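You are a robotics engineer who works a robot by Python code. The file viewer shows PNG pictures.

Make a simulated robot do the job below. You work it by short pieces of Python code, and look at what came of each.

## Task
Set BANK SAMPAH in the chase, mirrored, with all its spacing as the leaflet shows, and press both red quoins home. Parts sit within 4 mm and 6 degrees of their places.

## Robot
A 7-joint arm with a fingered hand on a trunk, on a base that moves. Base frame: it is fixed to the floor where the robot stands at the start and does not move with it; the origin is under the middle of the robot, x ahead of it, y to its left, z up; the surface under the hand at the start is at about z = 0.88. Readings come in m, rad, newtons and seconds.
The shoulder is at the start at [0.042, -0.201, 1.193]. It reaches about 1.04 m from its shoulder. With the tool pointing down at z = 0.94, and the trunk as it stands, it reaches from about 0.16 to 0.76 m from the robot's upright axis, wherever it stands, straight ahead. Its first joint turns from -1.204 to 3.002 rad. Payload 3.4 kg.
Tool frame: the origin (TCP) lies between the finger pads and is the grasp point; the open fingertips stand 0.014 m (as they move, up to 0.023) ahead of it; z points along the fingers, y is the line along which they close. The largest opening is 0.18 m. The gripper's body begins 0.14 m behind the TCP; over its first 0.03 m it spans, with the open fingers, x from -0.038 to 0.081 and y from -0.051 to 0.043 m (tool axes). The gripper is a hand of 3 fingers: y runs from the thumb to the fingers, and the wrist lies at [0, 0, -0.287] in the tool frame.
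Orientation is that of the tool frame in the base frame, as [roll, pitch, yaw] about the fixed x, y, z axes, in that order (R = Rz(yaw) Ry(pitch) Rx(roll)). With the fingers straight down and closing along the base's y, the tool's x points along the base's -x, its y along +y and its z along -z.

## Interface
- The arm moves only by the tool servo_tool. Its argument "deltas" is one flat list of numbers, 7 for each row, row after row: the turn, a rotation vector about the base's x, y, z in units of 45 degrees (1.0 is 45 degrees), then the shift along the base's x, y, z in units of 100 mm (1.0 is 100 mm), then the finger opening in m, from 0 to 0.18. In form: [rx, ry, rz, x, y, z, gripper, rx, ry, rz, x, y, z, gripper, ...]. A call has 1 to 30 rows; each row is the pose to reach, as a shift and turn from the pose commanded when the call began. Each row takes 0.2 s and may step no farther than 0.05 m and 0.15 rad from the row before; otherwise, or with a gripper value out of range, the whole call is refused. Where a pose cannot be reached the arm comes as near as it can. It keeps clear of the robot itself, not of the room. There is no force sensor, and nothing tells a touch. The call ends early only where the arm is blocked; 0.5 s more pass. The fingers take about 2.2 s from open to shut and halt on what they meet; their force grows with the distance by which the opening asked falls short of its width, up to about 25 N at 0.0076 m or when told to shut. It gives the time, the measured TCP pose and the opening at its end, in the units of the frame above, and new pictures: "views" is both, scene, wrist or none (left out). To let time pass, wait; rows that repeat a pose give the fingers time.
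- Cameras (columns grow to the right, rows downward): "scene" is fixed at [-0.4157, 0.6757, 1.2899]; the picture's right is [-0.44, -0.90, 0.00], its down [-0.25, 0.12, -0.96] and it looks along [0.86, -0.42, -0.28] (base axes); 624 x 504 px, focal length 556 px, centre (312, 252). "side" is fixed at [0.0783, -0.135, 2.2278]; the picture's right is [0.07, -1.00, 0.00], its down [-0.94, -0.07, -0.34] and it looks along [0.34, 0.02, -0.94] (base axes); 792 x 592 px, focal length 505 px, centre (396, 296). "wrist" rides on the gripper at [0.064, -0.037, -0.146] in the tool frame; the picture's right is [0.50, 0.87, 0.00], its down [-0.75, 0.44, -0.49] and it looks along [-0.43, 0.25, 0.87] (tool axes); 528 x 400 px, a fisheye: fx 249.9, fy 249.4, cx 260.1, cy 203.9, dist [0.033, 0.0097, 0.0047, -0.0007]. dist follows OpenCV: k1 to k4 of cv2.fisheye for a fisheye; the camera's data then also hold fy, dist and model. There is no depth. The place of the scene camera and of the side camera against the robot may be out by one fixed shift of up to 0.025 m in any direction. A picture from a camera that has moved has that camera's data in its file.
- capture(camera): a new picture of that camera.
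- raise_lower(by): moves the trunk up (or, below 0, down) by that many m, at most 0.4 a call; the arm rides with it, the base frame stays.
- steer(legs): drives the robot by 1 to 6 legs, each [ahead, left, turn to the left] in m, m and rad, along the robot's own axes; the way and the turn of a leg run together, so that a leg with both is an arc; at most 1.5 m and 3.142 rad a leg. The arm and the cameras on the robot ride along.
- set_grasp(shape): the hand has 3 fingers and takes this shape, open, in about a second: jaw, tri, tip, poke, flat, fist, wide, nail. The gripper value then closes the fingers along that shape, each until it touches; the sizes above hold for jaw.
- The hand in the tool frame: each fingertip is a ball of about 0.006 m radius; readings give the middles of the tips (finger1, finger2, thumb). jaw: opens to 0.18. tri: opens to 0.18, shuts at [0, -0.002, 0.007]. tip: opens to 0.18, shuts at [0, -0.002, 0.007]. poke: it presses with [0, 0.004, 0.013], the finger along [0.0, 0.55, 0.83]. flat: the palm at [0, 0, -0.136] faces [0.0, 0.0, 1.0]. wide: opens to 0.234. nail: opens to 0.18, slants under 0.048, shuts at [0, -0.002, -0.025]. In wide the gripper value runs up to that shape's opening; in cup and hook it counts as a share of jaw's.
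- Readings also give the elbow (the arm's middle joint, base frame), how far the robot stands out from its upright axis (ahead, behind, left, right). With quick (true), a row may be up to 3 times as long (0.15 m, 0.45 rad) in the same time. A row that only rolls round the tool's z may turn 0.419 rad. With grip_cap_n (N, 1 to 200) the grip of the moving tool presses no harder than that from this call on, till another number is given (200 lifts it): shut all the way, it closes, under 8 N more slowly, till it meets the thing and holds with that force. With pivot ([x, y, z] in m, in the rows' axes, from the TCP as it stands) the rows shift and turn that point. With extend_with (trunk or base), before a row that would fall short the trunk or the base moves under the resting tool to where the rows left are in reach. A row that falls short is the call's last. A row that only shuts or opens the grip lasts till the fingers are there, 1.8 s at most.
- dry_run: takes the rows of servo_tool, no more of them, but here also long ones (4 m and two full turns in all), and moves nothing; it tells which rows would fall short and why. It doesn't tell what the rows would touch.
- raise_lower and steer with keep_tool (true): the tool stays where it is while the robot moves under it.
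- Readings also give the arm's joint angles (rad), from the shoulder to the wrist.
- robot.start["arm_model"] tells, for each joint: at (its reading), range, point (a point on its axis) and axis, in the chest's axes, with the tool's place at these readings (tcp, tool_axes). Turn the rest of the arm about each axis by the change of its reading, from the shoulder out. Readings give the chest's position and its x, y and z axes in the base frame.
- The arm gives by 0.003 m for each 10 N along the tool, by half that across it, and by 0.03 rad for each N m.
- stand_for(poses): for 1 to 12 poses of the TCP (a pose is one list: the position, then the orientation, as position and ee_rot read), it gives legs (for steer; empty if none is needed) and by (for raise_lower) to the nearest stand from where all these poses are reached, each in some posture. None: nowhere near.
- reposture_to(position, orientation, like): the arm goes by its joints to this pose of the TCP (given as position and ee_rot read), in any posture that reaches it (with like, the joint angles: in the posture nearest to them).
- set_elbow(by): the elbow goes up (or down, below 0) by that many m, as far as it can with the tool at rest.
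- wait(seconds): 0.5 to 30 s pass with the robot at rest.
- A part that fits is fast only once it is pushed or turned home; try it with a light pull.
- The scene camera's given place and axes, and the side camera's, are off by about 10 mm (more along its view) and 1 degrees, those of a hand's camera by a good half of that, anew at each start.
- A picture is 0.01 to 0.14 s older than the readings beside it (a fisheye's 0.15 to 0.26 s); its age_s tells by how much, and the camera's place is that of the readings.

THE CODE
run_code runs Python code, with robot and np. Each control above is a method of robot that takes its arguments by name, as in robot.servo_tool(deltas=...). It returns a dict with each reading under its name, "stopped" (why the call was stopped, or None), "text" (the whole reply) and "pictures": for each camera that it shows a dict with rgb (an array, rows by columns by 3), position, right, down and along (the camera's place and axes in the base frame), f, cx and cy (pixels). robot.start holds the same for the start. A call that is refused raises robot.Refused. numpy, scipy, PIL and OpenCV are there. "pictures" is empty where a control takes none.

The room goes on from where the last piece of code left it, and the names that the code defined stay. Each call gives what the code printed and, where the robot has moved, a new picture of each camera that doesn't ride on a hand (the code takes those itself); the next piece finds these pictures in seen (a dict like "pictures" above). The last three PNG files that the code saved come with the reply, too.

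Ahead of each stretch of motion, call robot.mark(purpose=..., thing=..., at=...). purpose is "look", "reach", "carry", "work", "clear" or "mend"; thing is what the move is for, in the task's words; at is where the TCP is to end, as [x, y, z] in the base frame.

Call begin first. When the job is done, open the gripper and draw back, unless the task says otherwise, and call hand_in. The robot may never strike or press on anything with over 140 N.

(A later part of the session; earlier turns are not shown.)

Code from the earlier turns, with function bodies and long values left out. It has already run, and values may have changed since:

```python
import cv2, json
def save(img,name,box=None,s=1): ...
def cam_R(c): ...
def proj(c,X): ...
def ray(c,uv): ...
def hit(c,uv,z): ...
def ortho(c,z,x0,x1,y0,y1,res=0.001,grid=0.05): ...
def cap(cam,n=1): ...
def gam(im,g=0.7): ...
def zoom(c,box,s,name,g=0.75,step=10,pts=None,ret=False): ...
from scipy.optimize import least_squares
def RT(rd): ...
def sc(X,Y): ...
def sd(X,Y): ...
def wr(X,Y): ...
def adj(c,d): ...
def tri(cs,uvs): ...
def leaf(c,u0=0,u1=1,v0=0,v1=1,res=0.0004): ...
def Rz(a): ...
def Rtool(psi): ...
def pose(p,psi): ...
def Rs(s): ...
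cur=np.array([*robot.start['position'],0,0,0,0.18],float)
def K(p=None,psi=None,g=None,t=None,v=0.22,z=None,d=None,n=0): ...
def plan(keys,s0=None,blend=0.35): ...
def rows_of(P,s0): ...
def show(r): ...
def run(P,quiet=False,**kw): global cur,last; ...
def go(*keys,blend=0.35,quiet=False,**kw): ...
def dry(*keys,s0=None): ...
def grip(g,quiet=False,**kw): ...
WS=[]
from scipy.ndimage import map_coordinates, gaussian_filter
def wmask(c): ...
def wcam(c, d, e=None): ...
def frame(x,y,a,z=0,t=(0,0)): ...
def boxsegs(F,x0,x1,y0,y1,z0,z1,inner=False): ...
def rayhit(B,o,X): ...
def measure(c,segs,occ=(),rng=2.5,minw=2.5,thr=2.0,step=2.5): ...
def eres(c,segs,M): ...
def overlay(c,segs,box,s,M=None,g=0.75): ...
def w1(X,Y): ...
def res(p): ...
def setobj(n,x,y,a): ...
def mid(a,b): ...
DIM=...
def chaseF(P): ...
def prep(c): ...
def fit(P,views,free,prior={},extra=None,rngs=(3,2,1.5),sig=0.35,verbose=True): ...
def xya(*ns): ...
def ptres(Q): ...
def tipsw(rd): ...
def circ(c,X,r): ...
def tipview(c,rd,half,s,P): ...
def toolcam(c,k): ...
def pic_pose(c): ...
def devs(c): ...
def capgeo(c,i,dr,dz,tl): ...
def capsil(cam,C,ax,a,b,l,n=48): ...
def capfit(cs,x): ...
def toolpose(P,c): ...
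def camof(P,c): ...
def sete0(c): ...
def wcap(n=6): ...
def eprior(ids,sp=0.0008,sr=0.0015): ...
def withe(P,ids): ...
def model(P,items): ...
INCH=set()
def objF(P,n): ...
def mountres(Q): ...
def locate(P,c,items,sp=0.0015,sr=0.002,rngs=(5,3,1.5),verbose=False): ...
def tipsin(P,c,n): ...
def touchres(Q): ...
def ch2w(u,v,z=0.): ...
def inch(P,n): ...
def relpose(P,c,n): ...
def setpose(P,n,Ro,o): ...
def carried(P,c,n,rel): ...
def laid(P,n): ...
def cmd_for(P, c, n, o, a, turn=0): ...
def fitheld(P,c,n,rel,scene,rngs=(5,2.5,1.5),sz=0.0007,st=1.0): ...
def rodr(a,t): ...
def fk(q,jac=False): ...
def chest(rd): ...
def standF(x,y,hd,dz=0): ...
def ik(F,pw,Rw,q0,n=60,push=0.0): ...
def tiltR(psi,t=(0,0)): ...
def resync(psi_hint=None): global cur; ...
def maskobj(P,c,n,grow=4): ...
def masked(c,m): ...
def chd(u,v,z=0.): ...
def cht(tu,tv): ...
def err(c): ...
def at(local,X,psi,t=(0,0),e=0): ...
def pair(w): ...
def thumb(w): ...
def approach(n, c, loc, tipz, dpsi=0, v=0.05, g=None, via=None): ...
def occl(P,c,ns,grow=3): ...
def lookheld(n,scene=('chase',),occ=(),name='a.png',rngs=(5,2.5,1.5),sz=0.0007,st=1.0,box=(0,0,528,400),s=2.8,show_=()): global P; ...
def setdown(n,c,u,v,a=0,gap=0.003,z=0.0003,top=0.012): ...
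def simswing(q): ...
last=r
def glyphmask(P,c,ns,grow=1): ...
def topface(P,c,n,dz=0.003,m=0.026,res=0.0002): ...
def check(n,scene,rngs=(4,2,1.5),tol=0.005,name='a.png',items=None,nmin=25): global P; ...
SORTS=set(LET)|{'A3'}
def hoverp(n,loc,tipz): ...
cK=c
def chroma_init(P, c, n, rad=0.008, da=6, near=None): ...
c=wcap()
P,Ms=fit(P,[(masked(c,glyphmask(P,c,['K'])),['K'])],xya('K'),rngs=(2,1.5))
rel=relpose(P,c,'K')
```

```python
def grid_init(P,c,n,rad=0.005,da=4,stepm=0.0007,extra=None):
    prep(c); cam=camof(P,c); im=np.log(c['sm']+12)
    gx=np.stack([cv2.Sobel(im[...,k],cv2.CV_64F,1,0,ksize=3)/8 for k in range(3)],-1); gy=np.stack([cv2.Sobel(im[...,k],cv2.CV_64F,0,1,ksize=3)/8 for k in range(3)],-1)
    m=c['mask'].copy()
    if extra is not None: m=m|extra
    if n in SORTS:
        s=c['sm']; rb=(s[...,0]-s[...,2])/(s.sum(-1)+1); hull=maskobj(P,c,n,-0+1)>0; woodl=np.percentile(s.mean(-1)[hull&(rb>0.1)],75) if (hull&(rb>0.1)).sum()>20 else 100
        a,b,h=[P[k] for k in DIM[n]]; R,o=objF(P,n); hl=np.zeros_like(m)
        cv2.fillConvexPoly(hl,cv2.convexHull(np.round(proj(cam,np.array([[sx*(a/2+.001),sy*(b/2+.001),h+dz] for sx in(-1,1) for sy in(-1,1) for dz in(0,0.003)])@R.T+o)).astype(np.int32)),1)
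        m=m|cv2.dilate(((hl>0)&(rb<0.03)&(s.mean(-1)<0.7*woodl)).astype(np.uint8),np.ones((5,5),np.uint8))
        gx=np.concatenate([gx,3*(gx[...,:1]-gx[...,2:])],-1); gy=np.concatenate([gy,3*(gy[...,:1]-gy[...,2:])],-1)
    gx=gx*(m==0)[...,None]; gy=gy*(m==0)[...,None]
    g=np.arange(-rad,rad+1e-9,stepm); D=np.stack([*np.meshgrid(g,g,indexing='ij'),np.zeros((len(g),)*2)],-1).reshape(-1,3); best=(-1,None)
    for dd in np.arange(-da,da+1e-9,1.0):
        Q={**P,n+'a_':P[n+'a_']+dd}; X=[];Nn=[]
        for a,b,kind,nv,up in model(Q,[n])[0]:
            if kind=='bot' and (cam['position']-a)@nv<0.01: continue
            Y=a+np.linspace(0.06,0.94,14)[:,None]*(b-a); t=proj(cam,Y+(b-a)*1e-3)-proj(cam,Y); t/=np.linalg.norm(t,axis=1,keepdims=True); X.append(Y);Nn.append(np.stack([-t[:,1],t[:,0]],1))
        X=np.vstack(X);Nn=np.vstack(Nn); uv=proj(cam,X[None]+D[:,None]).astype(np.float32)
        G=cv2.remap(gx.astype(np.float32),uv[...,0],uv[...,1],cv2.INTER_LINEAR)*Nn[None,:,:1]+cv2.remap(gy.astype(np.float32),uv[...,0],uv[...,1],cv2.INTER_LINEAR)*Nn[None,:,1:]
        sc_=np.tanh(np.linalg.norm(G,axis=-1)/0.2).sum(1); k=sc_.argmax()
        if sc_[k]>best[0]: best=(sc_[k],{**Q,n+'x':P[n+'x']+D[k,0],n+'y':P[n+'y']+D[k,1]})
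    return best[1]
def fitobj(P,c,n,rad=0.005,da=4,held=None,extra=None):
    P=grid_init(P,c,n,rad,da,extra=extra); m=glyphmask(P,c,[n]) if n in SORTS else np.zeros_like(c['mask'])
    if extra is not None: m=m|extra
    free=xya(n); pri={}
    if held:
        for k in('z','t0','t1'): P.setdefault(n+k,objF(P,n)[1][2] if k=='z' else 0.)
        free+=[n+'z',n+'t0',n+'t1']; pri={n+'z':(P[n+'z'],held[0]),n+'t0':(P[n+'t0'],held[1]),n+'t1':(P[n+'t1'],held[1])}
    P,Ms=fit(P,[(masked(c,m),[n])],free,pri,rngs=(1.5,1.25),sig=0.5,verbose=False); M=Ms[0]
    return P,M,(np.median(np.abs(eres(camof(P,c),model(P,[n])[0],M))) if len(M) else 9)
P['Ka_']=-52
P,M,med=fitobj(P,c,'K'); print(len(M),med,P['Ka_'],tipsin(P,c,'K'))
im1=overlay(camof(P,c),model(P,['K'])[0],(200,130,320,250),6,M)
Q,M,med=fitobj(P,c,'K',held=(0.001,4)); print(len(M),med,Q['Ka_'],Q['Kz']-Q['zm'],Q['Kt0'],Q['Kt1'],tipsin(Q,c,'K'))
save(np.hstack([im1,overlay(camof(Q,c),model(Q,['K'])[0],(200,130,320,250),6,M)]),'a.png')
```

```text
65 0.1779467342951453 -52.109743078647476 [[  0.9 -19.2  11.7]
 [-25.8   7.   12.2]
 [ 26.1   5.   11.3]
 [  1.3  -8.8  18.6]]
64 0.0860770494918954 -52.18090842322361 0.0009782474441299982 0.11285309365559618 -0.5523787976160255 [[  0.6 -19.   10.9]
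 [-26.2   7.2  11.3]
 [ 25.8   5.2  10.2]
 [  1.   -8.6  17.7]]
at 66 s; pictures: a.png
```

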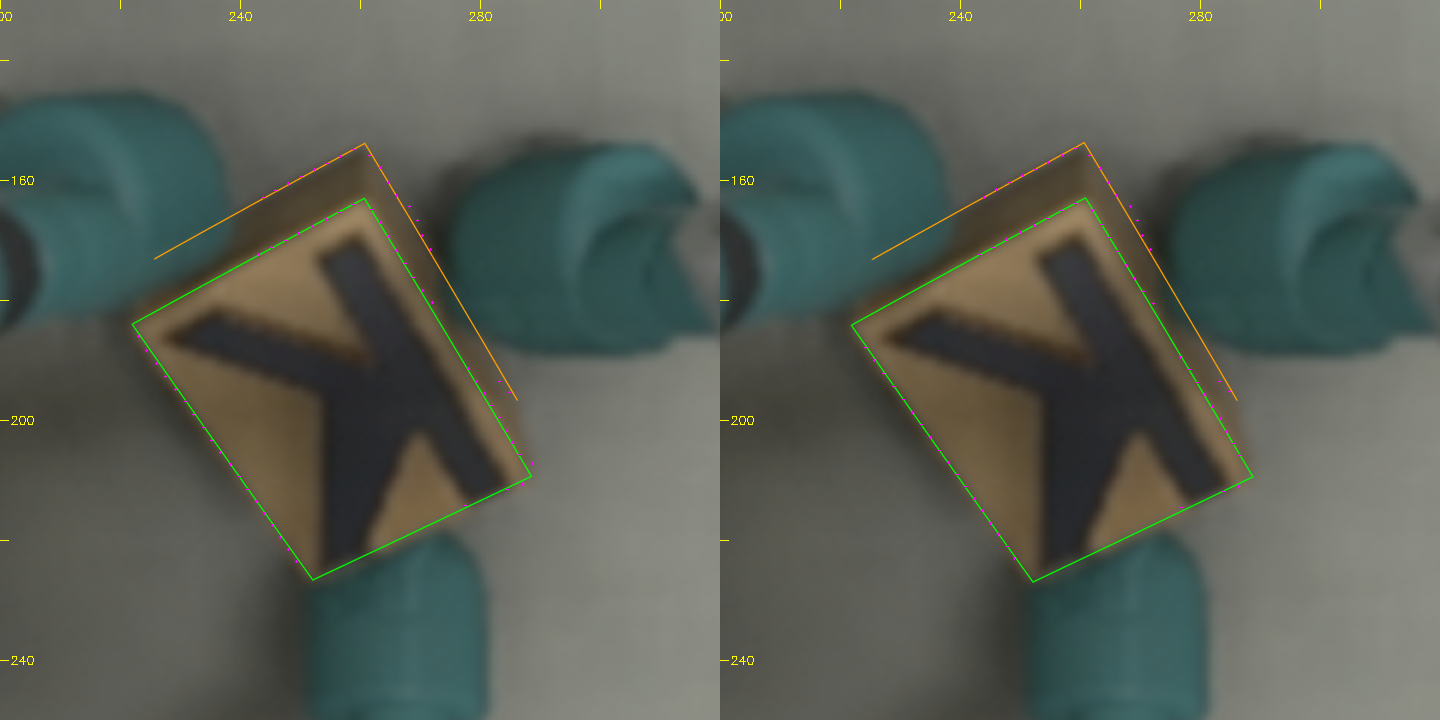

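```python
def check(n,scene=(),rad=0.005,da=4,tol=0.006,name='a.png',nmin=25,show_=()):
    global P
    c=wcap(); o0=objF(P,n)[1].copy(); P=withe(P,[c['id']])
    if scene:
        m=maskobj(P,c,n)|glyphmask(P,c,[a for a in scene if a in SORTS]); P=locate(P,masked(c,m),list(scene),sp=0.001)
    P,M,med=fitobj(P,c,n,rad,da); sh=np.linalg.norm(objF(P,n)[1]-o0)
    print(n,'n',len(M),'med %.2f shift %.1f mm'%(med,sh*1e3),'at',np.round([P[n+'x'],P[n+'y'],P[n+'a_']],4),'tips',tipsin(P,c,n).tolist())
    save(overlay(camof(P,c),model(P,[n]+list(scene)+list(show_))[0],(120,60,420,310),3.6,M),name)
    if len(M)<nmin or med>0.45 or sh>tol: raise RuntimeError('look again')
    return c
def lookheld(n,occ=None,name='a.png',rad=0.003,da=3,sz=0.0005,st=1.5,box=(0,0,528,400),s=2.6,scene=('chase',)):
    global P
    occ=[a for a in INCH if a!=n] if occ is None else occ
    c=wcap(); P=withe(P,[c['id']]); carried(P,c,n,rel)
    P=locate(P,occl(P,c,[n]+list(occ),4),list(scene)); carried(P,c,n,rel)
    P,M,med=fitobj(P,c,n,rad,da,held=(sz,st))
    print(n,'n',len(M),'med %.2f'%med,'in chase',inch(P,n),'tilt',np.round([P[n+'t0'],P[n+'t1']],1),'tips',tipsin(P,c,n).tolist())
    save(overlay(camof(P,c),model(P,[n]+list(scene)+list(occ))[0],box,s,M),name); return c
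rel=relpose(P,c,'K')
p,psi=cmd_for(P,c,'K',ch2w(-0.0573,-0.066,0.022),P['ca']); print(p,psi)
robot.mark(purpose='carry',thing='sort K',at=(p+chd(0,0.007,-0.022)).tolist())
ks=[K(z=0.96,v=0.12),K([0.48,0.36,0.975],(cur[3]+psi)/2),K([p[0],p[1]+0.01,0.962],psi),K(p,v=0.08)]; dry(*ks)
go(*ks)
c=lookheld('K')
```

```text
[0.4245 0.1484 0.9445] 128.06579044258842
every row is in reach
fingertips at the last pose, as now bent (base frame): [[0.426, 0.14, 0.937], [0.395, 0.16, 0.937], [0.447, 0.166, 0.937]]
t 69.7 pos [0.4229 0.1483 0.9446] err mm [-1.6 -0.1  0.1] rot err deg [-0.18  0.41 -0.2 ] w 0.0289 stop None
   tips [[-0.0029, -0.0013, 0.0046], [-0.0228, 0.0144, 0.0065], [0.0003, -0.0235, 0.0067]] q [1.878, 1.47, -1.766, 2.004, -1.529, 1.614, 0.14]
view 19 [[-1.6, -0.1, 0.1, -3.1, 7.2, -3.6], [-3.1, -0.1, -0.4, -0.2, 5.9, -5.1]]
n 295 tool err mm/mrad [-2.1  1.2  0.9 -1.8  6.7 -5. ]
K n 10 med 0.40 in chase [-58.9 -61.5  23.8  -1.8] tilt [-0.2  0.3] tips [[1.5, -8.4, 14.0], [-22.3, 0.2, 12.2], [22.1, 0.5, 11.9], [1.9, -11.6, 18.6]]
at 70 s; pictures: scene, side, a.png
```

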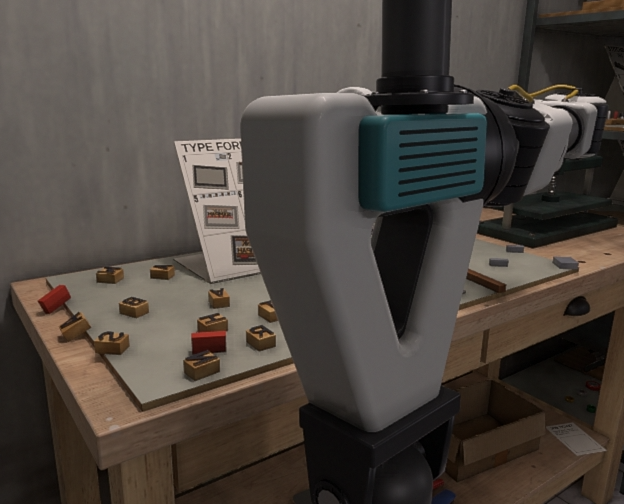

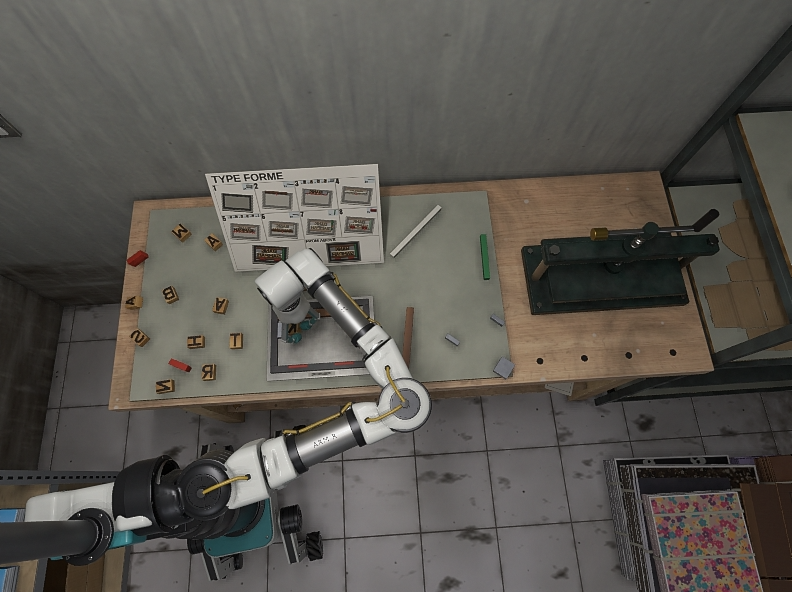

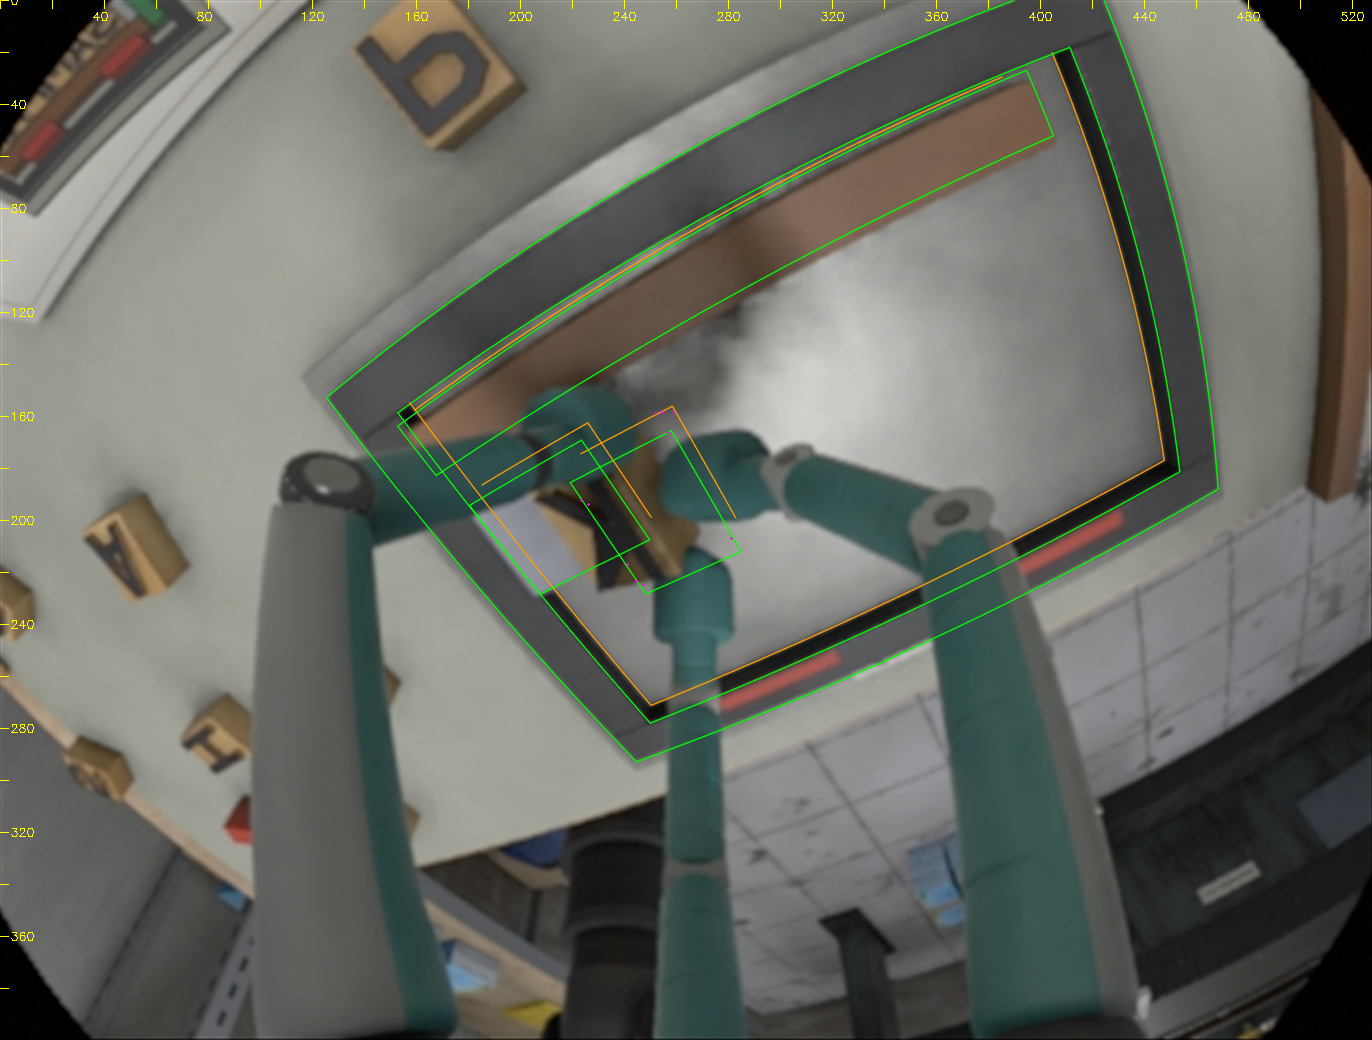

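```python
D3=cap('side',5)
a=zoom(c,(180,125,320,255),6,None,ret=True,g=0.6); b=zoom(D3,(265,295,335,360),12,None,ret=True,g=0.6)
save(np.hstack([a,b]),'a.png')
print(last['text'])
```

```text
time_s: 69.7
position: [0.4229, 0.1483, 0.9446]
ee_rot: [3.134, 0.002, -0.91]
grip_width: 0.0289
shape: jaw
fingertips: [[-0.0029, -0.0013, 0.0046], [-0.0228, 0.0144, 0.0065], [0.0003, -0.0235, 0.0067]]
joint angles: [1.878, 1.47, -1.766, 2.004, -1.529, 1.614, 0.14]
elbow: [0.1963, -0.1234, 1.2193]
joints allow a turn about the tool's z of: [2.793, -2.967]
trunk travel left (down, up): [-0.314, 0.228]
robot x, y, heading: [-0.0565, 0.4069, 0.265]
stands out: [0.479, 0.264, 0.254, 0.659]
chest position: [-0.0374, 0.4074, 1.2105]
chest axes: [[0.9629, 0.2628, -0.0608], [-0.2629, 0.9648, 0.0059], [0.0602, 0.0103, 0.9981]]
at 70 s; pictures: a.png
```

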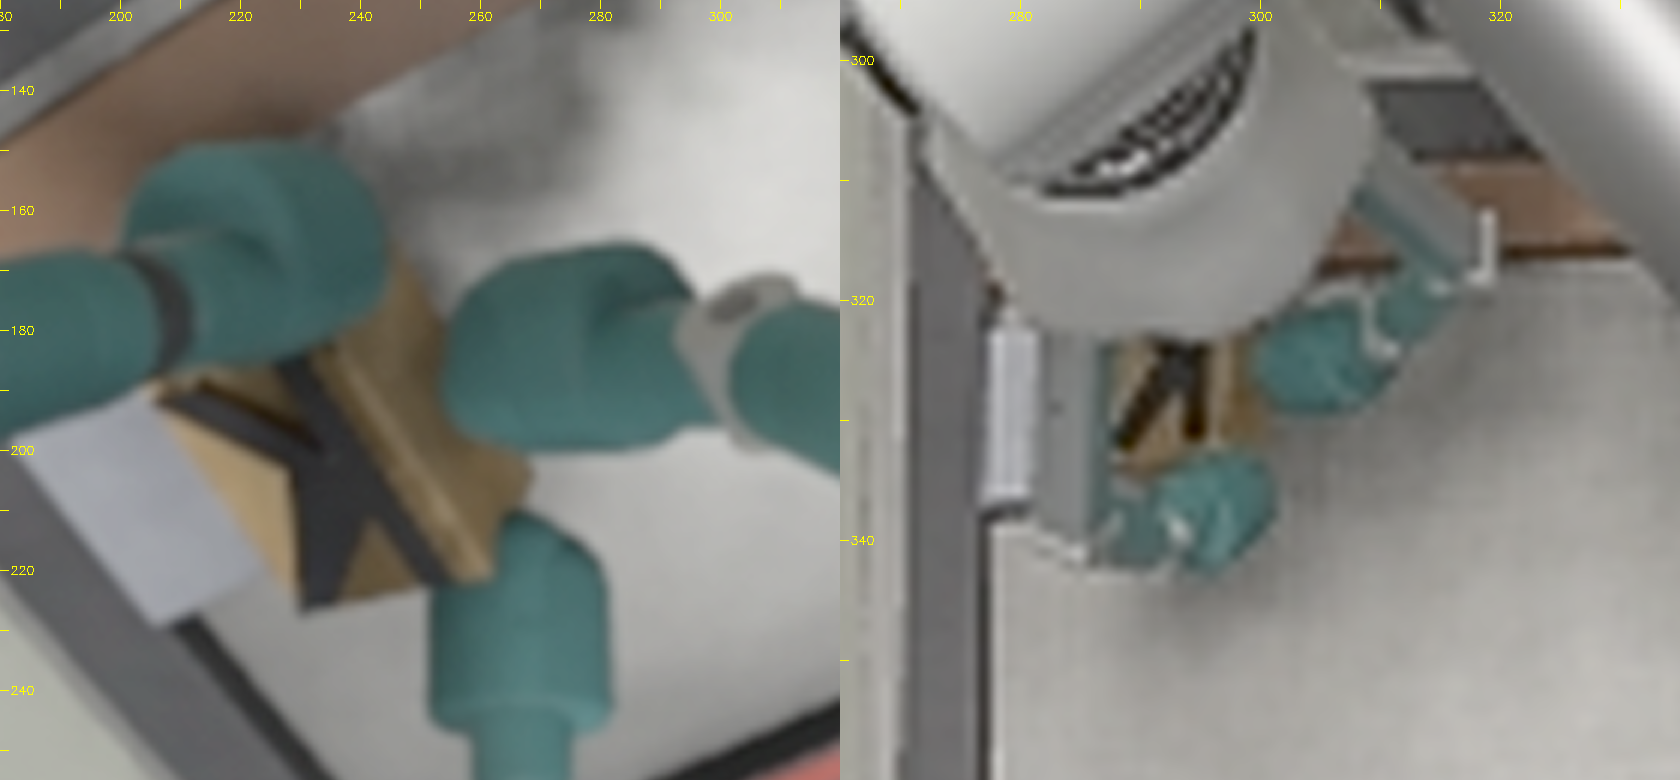

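```python
a,b,h=P['sa']/2,0.015,P['sh']
pts=np.array([[-a,b,h],[-a,-b,h],[a,b,h],[-a,-b,0],[a,-b,0]]); uv=np.array([[300,610],[492,578],[145,387],[533,470],[400,245]])/6+[180,125]
cam=camof(P,c); keys=['Kx','Ky','Ka_','Kz','Kt0','Kt1']
def f(x):
    Q={**P,**dict(zip(keys,x))}; R,o=objF(Q,'K'); return (proj(cam,pts@R.T+o)-uv).ravel()
for t0 in (-30,0):
    s_=least_squares(f,[P['Kx'],P['Ky']+0.01,8,P['Kz'],t0,0],x_scale=[.001,.001,1,.001,1,1]); Q={**P,**dict(zip(keys,s_.x))}
    print(s_.x,np.abs(s_.fun).max(),inch(Q,'K'),tipsin(Q,c,'K').tolist())
R,o=objF(Q,'K'); Cn=np.array([[sx*a,sy*b,z] for sx in(-1,1) for sy in(-1,1) for z in(0,h)])@R.T+o; Rc,oc=chaseF(P); print(np.round(((Cn-oc)@Rc-[0,0,P['zf']])*1e3,1))
save(np.hstack([overlay(cam,model(Q,['K','q1'])[0],(180,125,320,255),6),overlay(camof(P,D3),model(Q,['K','q1','chase'])[0],(265,295,335,360),12)]),'a.png')
```

```text
[  0.4178   0.1721   1.2125   0.9194 -18.7131  -8.3198] 0.8767523999231344 [-58.7 -50.1  16.5  -6.5] [[5.8, -25.3, 13.3], [-18.5, -19.0, 17.1], [25.3, -14.1, 11.9], [7.1, -29.7, 16.5]]
[  0.4178   0.1721   1.2125   0.9194 -18.7131  -8.3198] 0.8767503615352155 [-58.7 -50.1  16.5  -6.5] [[5.8, -25.3, 13.3], [-18.5, -19.0, 17.1], [25.3, -14.1, 11.9], [7.1, -29.7, 16.5]]
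[[-80.2 -62.4  18.7]
 [-82.1 -55.9  36.7]
 [-76.3 -34.3   9. ]
 [-78.2 -27.8  27.1]
 [-41.1 -66.   24. ]
 [-42.9 -59.5  42.1]
 [-37.2 -37.9  14.4]
 [-39.  -31.4  32.4]]
at 70 s; pictures: a.png
```

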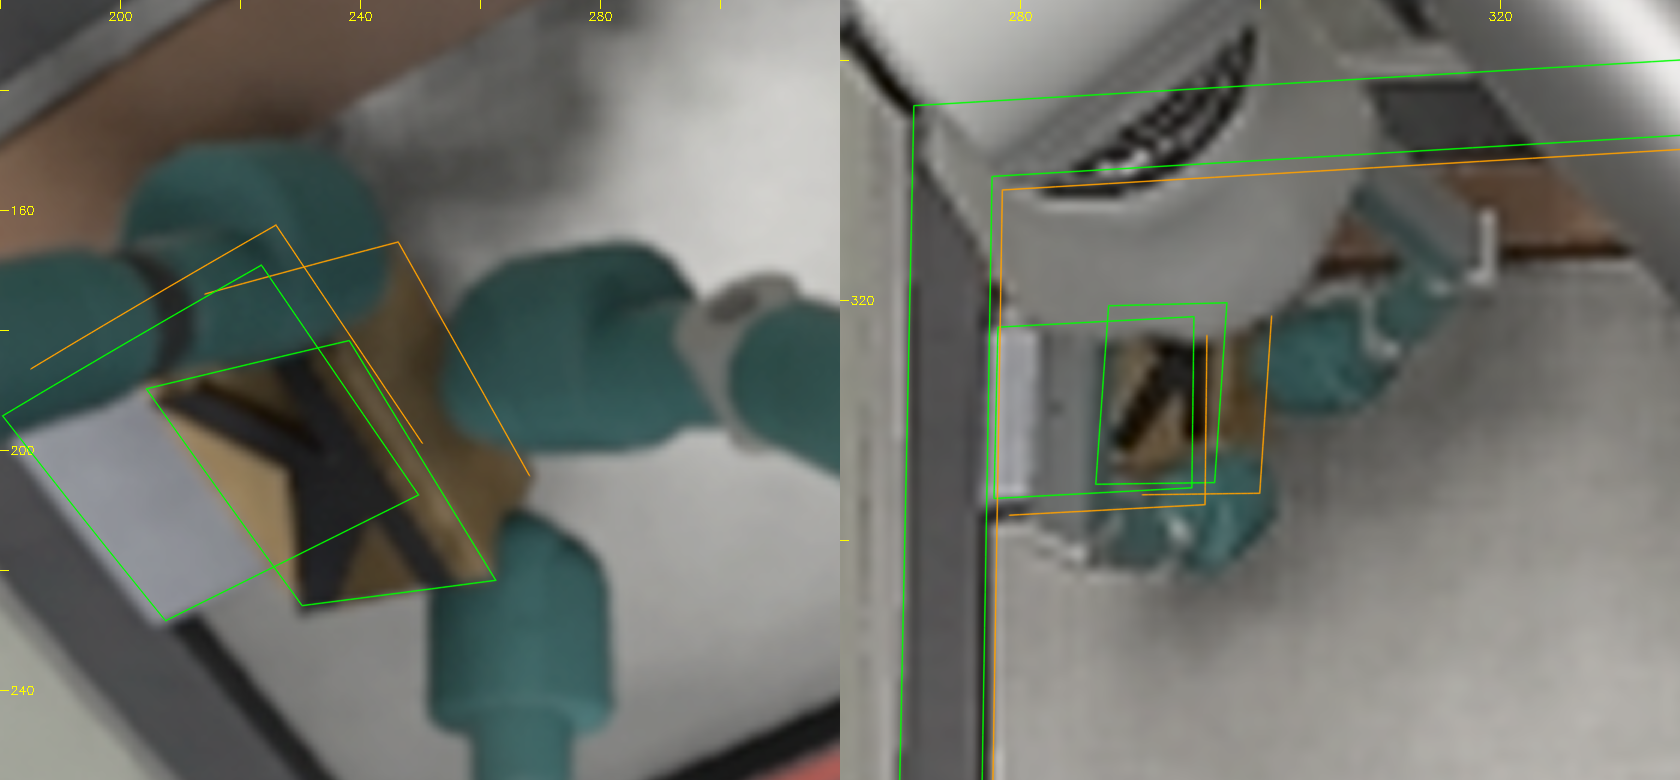

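```python
P0K=Q
robot.mark(purpose='mend',thing='sort K',at=(cur[:3]+chd(0,-0.027,-0.0215)).tolist())
go(K(d=chd(0,-0.006,-0.007),v=0.035),K(d=chd(0,-0.015,-0.003),v=0.04),K(d=chd(0,-0.006,-0.0115),v=0.03),blend=0.2)
c=wcap(); P=withe(P,[c['id']]); laid(P,'K'); P['Kx'],P['Ky'],_=ch2w(-0.058,-0.076); P['Ka_']=5
P=locate(P,occl(P,c,['K','q1','b1'],8),['chase'])
save(overlay(camof(P,c),model(P,['K','q1','b1'])[0],(150,100,350,280),6),'a.png')
```

```text
t 72.0 pos [0.4277 0.121  0.9234] err mm [-0.4 -0.6  0.4] rot err deg [-0.27  0.34 -0.2 ] w 0.0289 stop None
   tips [[-0.0029, -0.0013, 0.0046], [-0.0228, 0.0144, 0.0065], [0.0003, -0.0235, 0.0067]] q [1.84, 1.522, -1.775, 1.974, -1.562, 1.58, 0.058]
view 20 [[-0.4, -0.6, 0.4, -4.7, 6.0, -3.6], [-2.4, -1.9, -0.3, -1.1, 6.1, -6.2]]
n 291 tool err mm/mrad [-1.3  0.1  0.3 -5.4  6.2 -5.4]
at 72 s; pictures: scene, side, a.png
```

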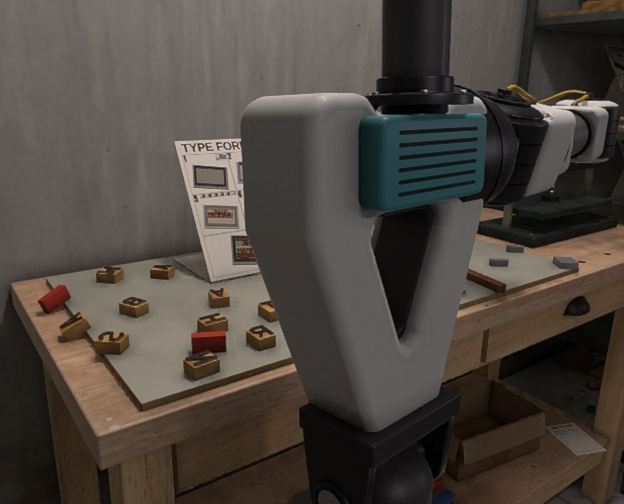

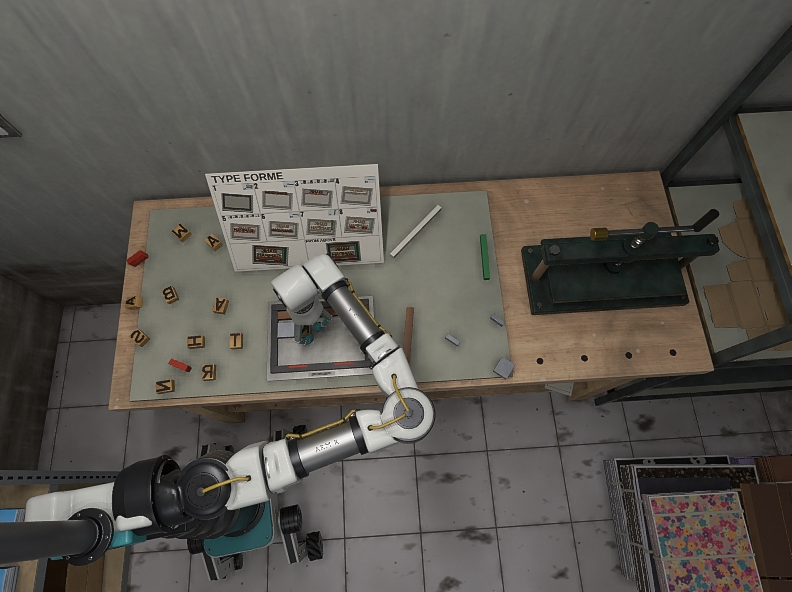

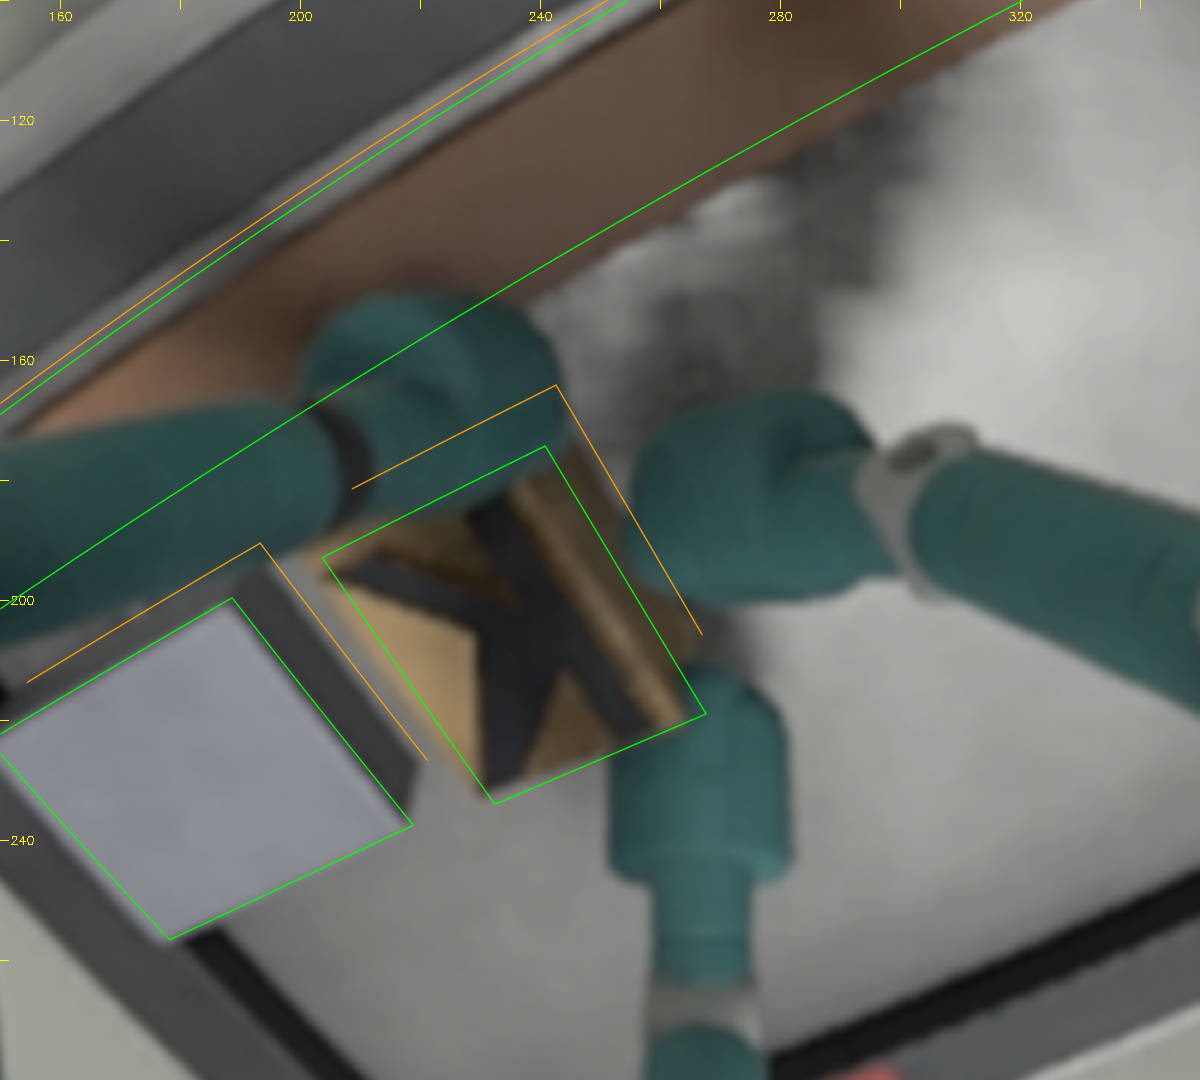

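```python
grip(0.056)
c=wcap(); P=withe(P,[c['id']]); P=locate(P,occl(P,c,['K','q1','b1'],8),['chase'])
P,M,med=fitobj(P,c,'K',0.007,7); print(len(M),med,inch(P,'K'),tipsin(P,c,'K'))
mk=maskobj(P,c,'K',2)
for n in('q1','b1'):
    P,M2,med=fitobj(P,c,n,0.004,2,extra=mk); print(n,len(M2),med,inch(P,n))
save(overlay(camof(P,c),model(P,['K','q1','b1','chase'])[0],(110,0,480,310),3.8,M),'a.png')
```

```text
t 73.8 pos [0.4259 0.121  0.9243] err mm [-2.2 -0.6  1.3] rot err deg [-0.02  0.39 -0.32] w 0.0598 stop None
   tips [[0.0297, 0.0167, 0.0074], [-0.0301, 0.0184, 0.0071], [-0.0003, -0.0361, 0.0073]] q [1.841, 1.524, -1.773, 1.974, -1.56, 1.583, 0.056]
view 21 [[-2.2, -0.6, 1.3, -0.3, 6.9, -5.6], [-4.6, -2.5, 2.0, -2.3, 8.0, -3.9]]
n 272 tool err mm/mrad [-2.7 -0.1  1.9 -4.6  8.2 -4.7]
81 0.21157410002053076 [-56.3 -74.9   0.   -0.9] [[ -0.4 -60.5  14.8]
 [-32.6 -10.1  15.2]
 [ 29.5  -7.6  14.4]
 [ -1.3 -26.4  22. ]]
q1 106 0.14751699550167285 [-57.2 -23.9   0.   -0.7]
b1 34 0.06312184764724363 [  -9.9 -105.3    0.    -0.1]
at 74 s; pictures: scene, side, a.png
```

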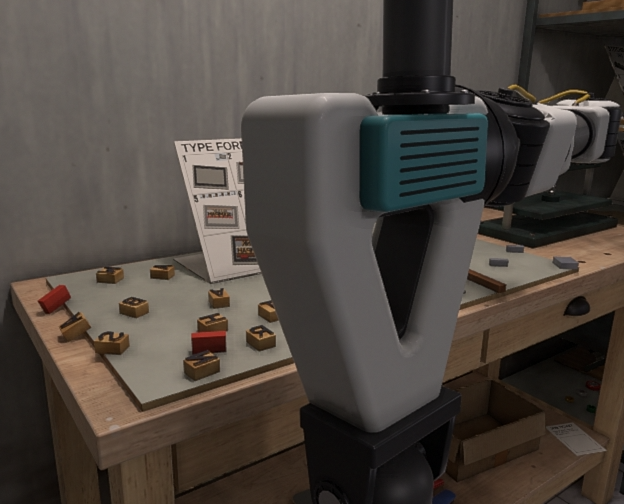

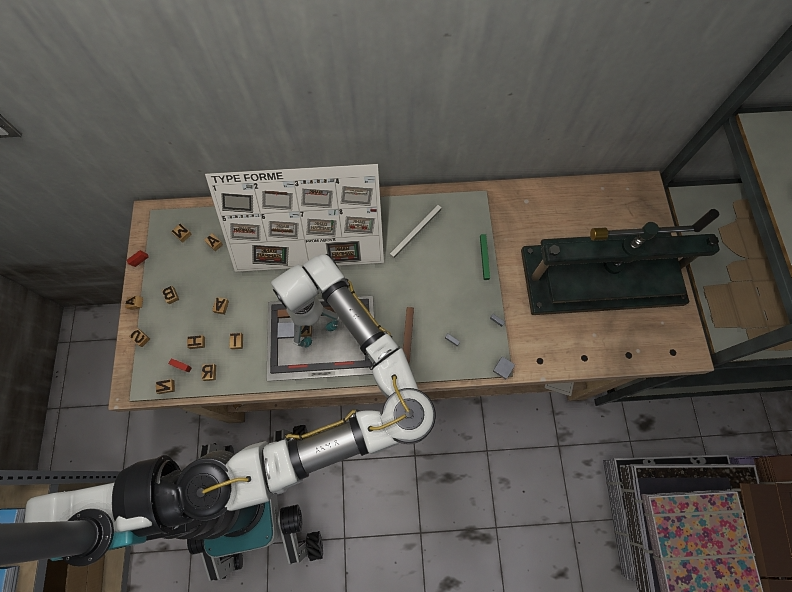

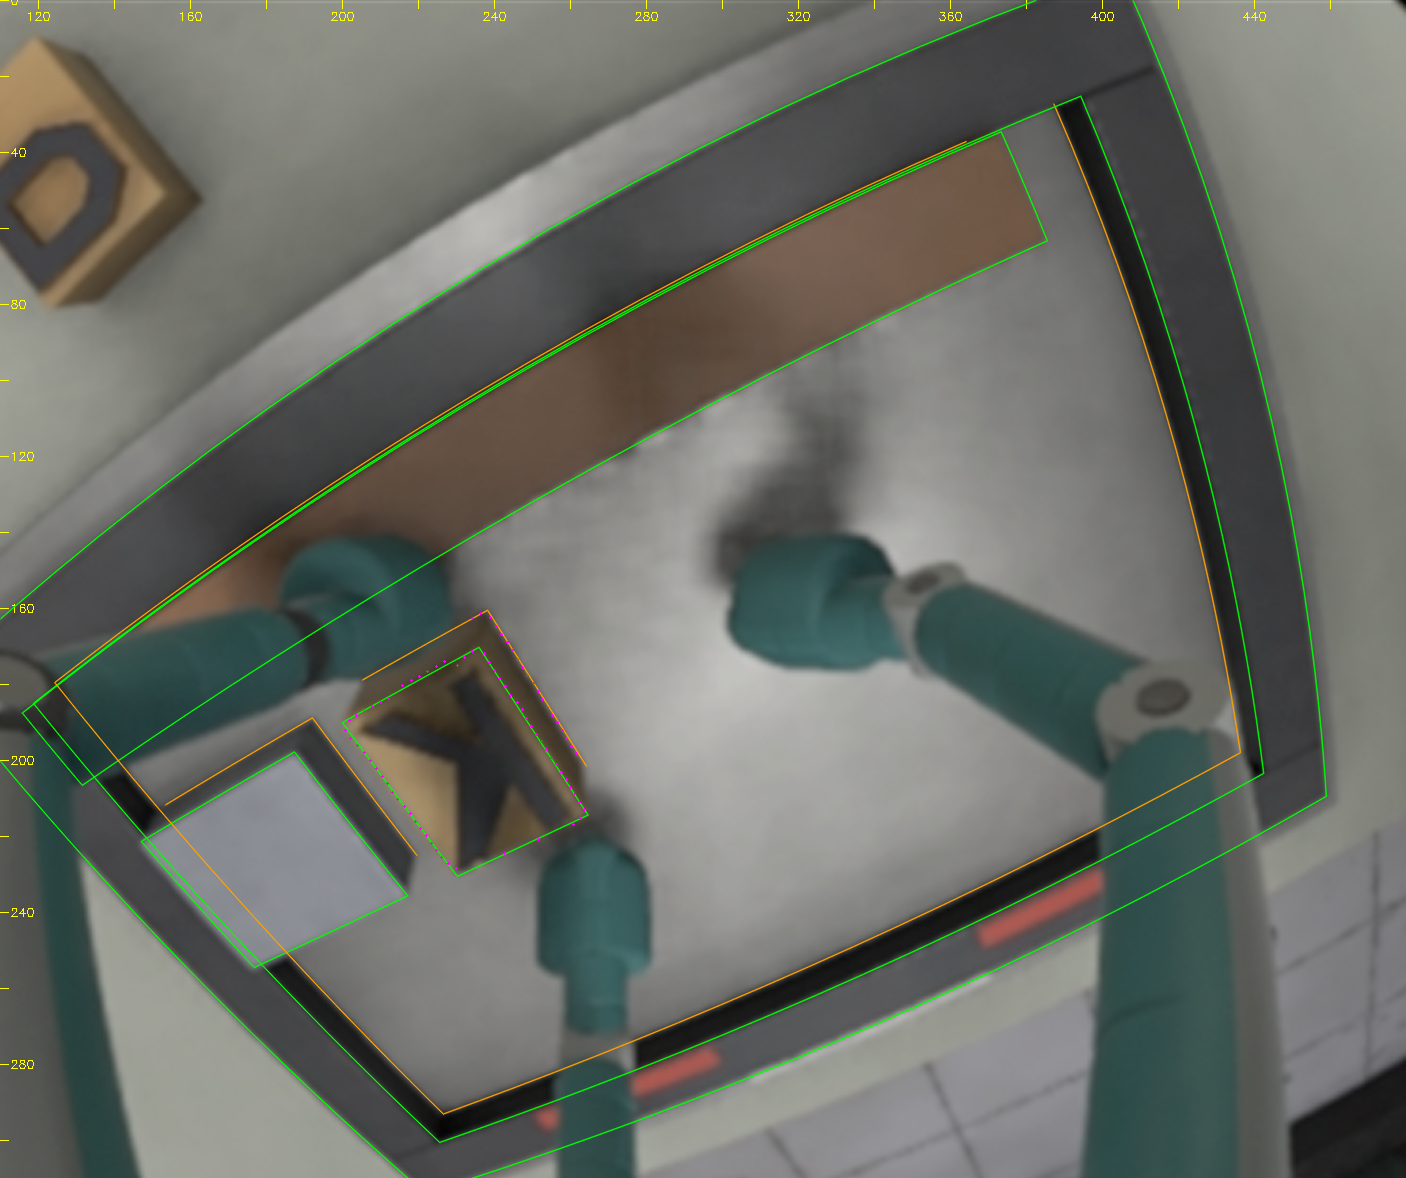

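```python
def fetch(n,psi,loc,vias=(),tipz=0.036,g=0.064,back=(0,0),what=None,prev=None,zc=0.965,lift=0.02):
    p=hoverp(n,loc,tipz)
    ks=[K(d=chd(back[0],back[1],lift),v=0.09),K(z=zc,v=0.15)]
    pts=[cur[:3]]+[np.array(v) for v in vias]+[np.array([p[0],p[1],zc])]; Ls=np.cumsum([np.linalg.norm((b-a)[:2]) for a,b in zip(pts,pts[1:])]); ps0=cur[3]
    ks+=[K(v,ps0+(psi-ps0)*l/Ls[-1],g=g,t=(0,0)) for v,l in zip(pts[1:],Ls)]+[K(p,v=0.1)]
    Pl=plan(ks); t=robot.dry_run(deltas=rows_of(Pl[np.unique(np.round(np.linspace(0,len(Pl)-1,min(len(Pl),30))).astype(int))],cur))['text']
    if not t.startswith('every row'): print(t); raise RuntimeError('reach')
    robot.mark(purpose='reach',thing=what,at=(p-[0,0,tipz-0.012]).tolist())
    return run(Pl)
def take(n,dpsi,loc,tipz=0.012,cap_=5,g=0.0,scene=(),rad=0.006,da=5):
    global rel
    c=check(n,scene,rad=rad,da=da,name='a.png',tol=rad+0.001)
    approach(n,c,loc,tipz,dpsi=dpsi,v=0.05); grip(g,grip_cap_n=cap_)
    c=check(n,scene,name='b.png',tol=0.007); rel=relpose(P,c,n); return c
def carry(n,c,u,v,z,a=0,vias=(),turn=0,what=None,zc=0.965):
    p,psi=cmd_for(P,c,n,ch2w(u,v,z),P['ca']+a,turn); zc=max(zc,p[2]+0.01)
    pts=[cur[:3]]+[np.array(v) for v in vias]+[np.array([p[0],p[1],zc])]; Ls=np.cumsum([np.linalg.norm((b-a)[:2]) for a,b in zip(pts,pts[1:])]); ps0=cur[3]
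    ks=[K(d=(0,0,0.012),v=0.06),K(z=zc,v=0.14)]+[K(v,ps0+(psi-ps0)*l/Ls[-1]) for v,l in zip(pts[1:],Ls)]+[K(p,v=0.08)]
    Pl=plan(ks); t=robot.dry_run(deltas=rows_of(Pl[np.unique(np.round(np.linspace(0,len(Pl)-1,min(len(Pl),30))).astype(int))],cur))['text']
    if not t.startswith('every row'): print(t); raise RuntimeError('reach')
    robot.mark(purpose='carry',thing=what,at=(p-[0,0,z]).tolist())
    return run(Pl)
fetch('N',104.5,(0,-0.014),back=(-0.002,0),what='sort N')
c=take('N',0,(0,-0.014),tipz=0.013)
```

```text
t 77.3 pos [0.259  0.4967 0.9379] err mm [-0.2  1.9  0.5] rot err deg [ 0.3   0.23 -0.19] w 0.0633 stop None
   tips [[0.0347, 0.0197, 0.0083], [-0.033, 0.0193, 0.007], [-0.0004, -0.0393, 0.008]] q [1.887, 0.457, -1.777, 2.138, -1.424, 1.37, 1.66]
view 22 [[-0.2, 1.9, 0.5, 5.2, 4.0, -3.3], [-0.4, 2.8, -0.2, 5.5, 4.3, -3.4]]
N n 82 med 0.16 shift 2.1 mm at [  0.2444   0.4896 103.9398] tips [[-31.6, 4.1, 35.3], [36.1, 4.1, 36.9], [3.9, -54.7, 35.6], [3.2, -15.4, 43.7]]
t 82.1 pos [0.2587 0.4926 0.9134] err mm [ 0.1  1.2 -0.7] rot err deg [ 0.31  0.17 -0.13] w 0.0193 stop None
   tips [[0.0235, 0.0124, 0.0077], [-0.0239, 0.0135, 0.0074], [-0.0002, -0.0008, 0.0067]] q [1.848, 0.457, -1.806, 2.149, -1.482, 1.347, 1.672]
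view 23 [[0.1, 1.2, -0.7, 5.4, 3.0, -2.3], [-0.6, 0.3, -0.5, 6.1, 4.0, -2.3]]
N n 32 med 0.36 shift 5.2 mm at [  0.2397   0.4873 104.9728] tips [[-23.6, -6.3, 12.1], [23.8, -5.6, 12.7], [-0.0, -19.7, 13.2], [-0.2, -18.9, 19.9]]
at 82 s; pictures: scene, side, a.png, b.png
```

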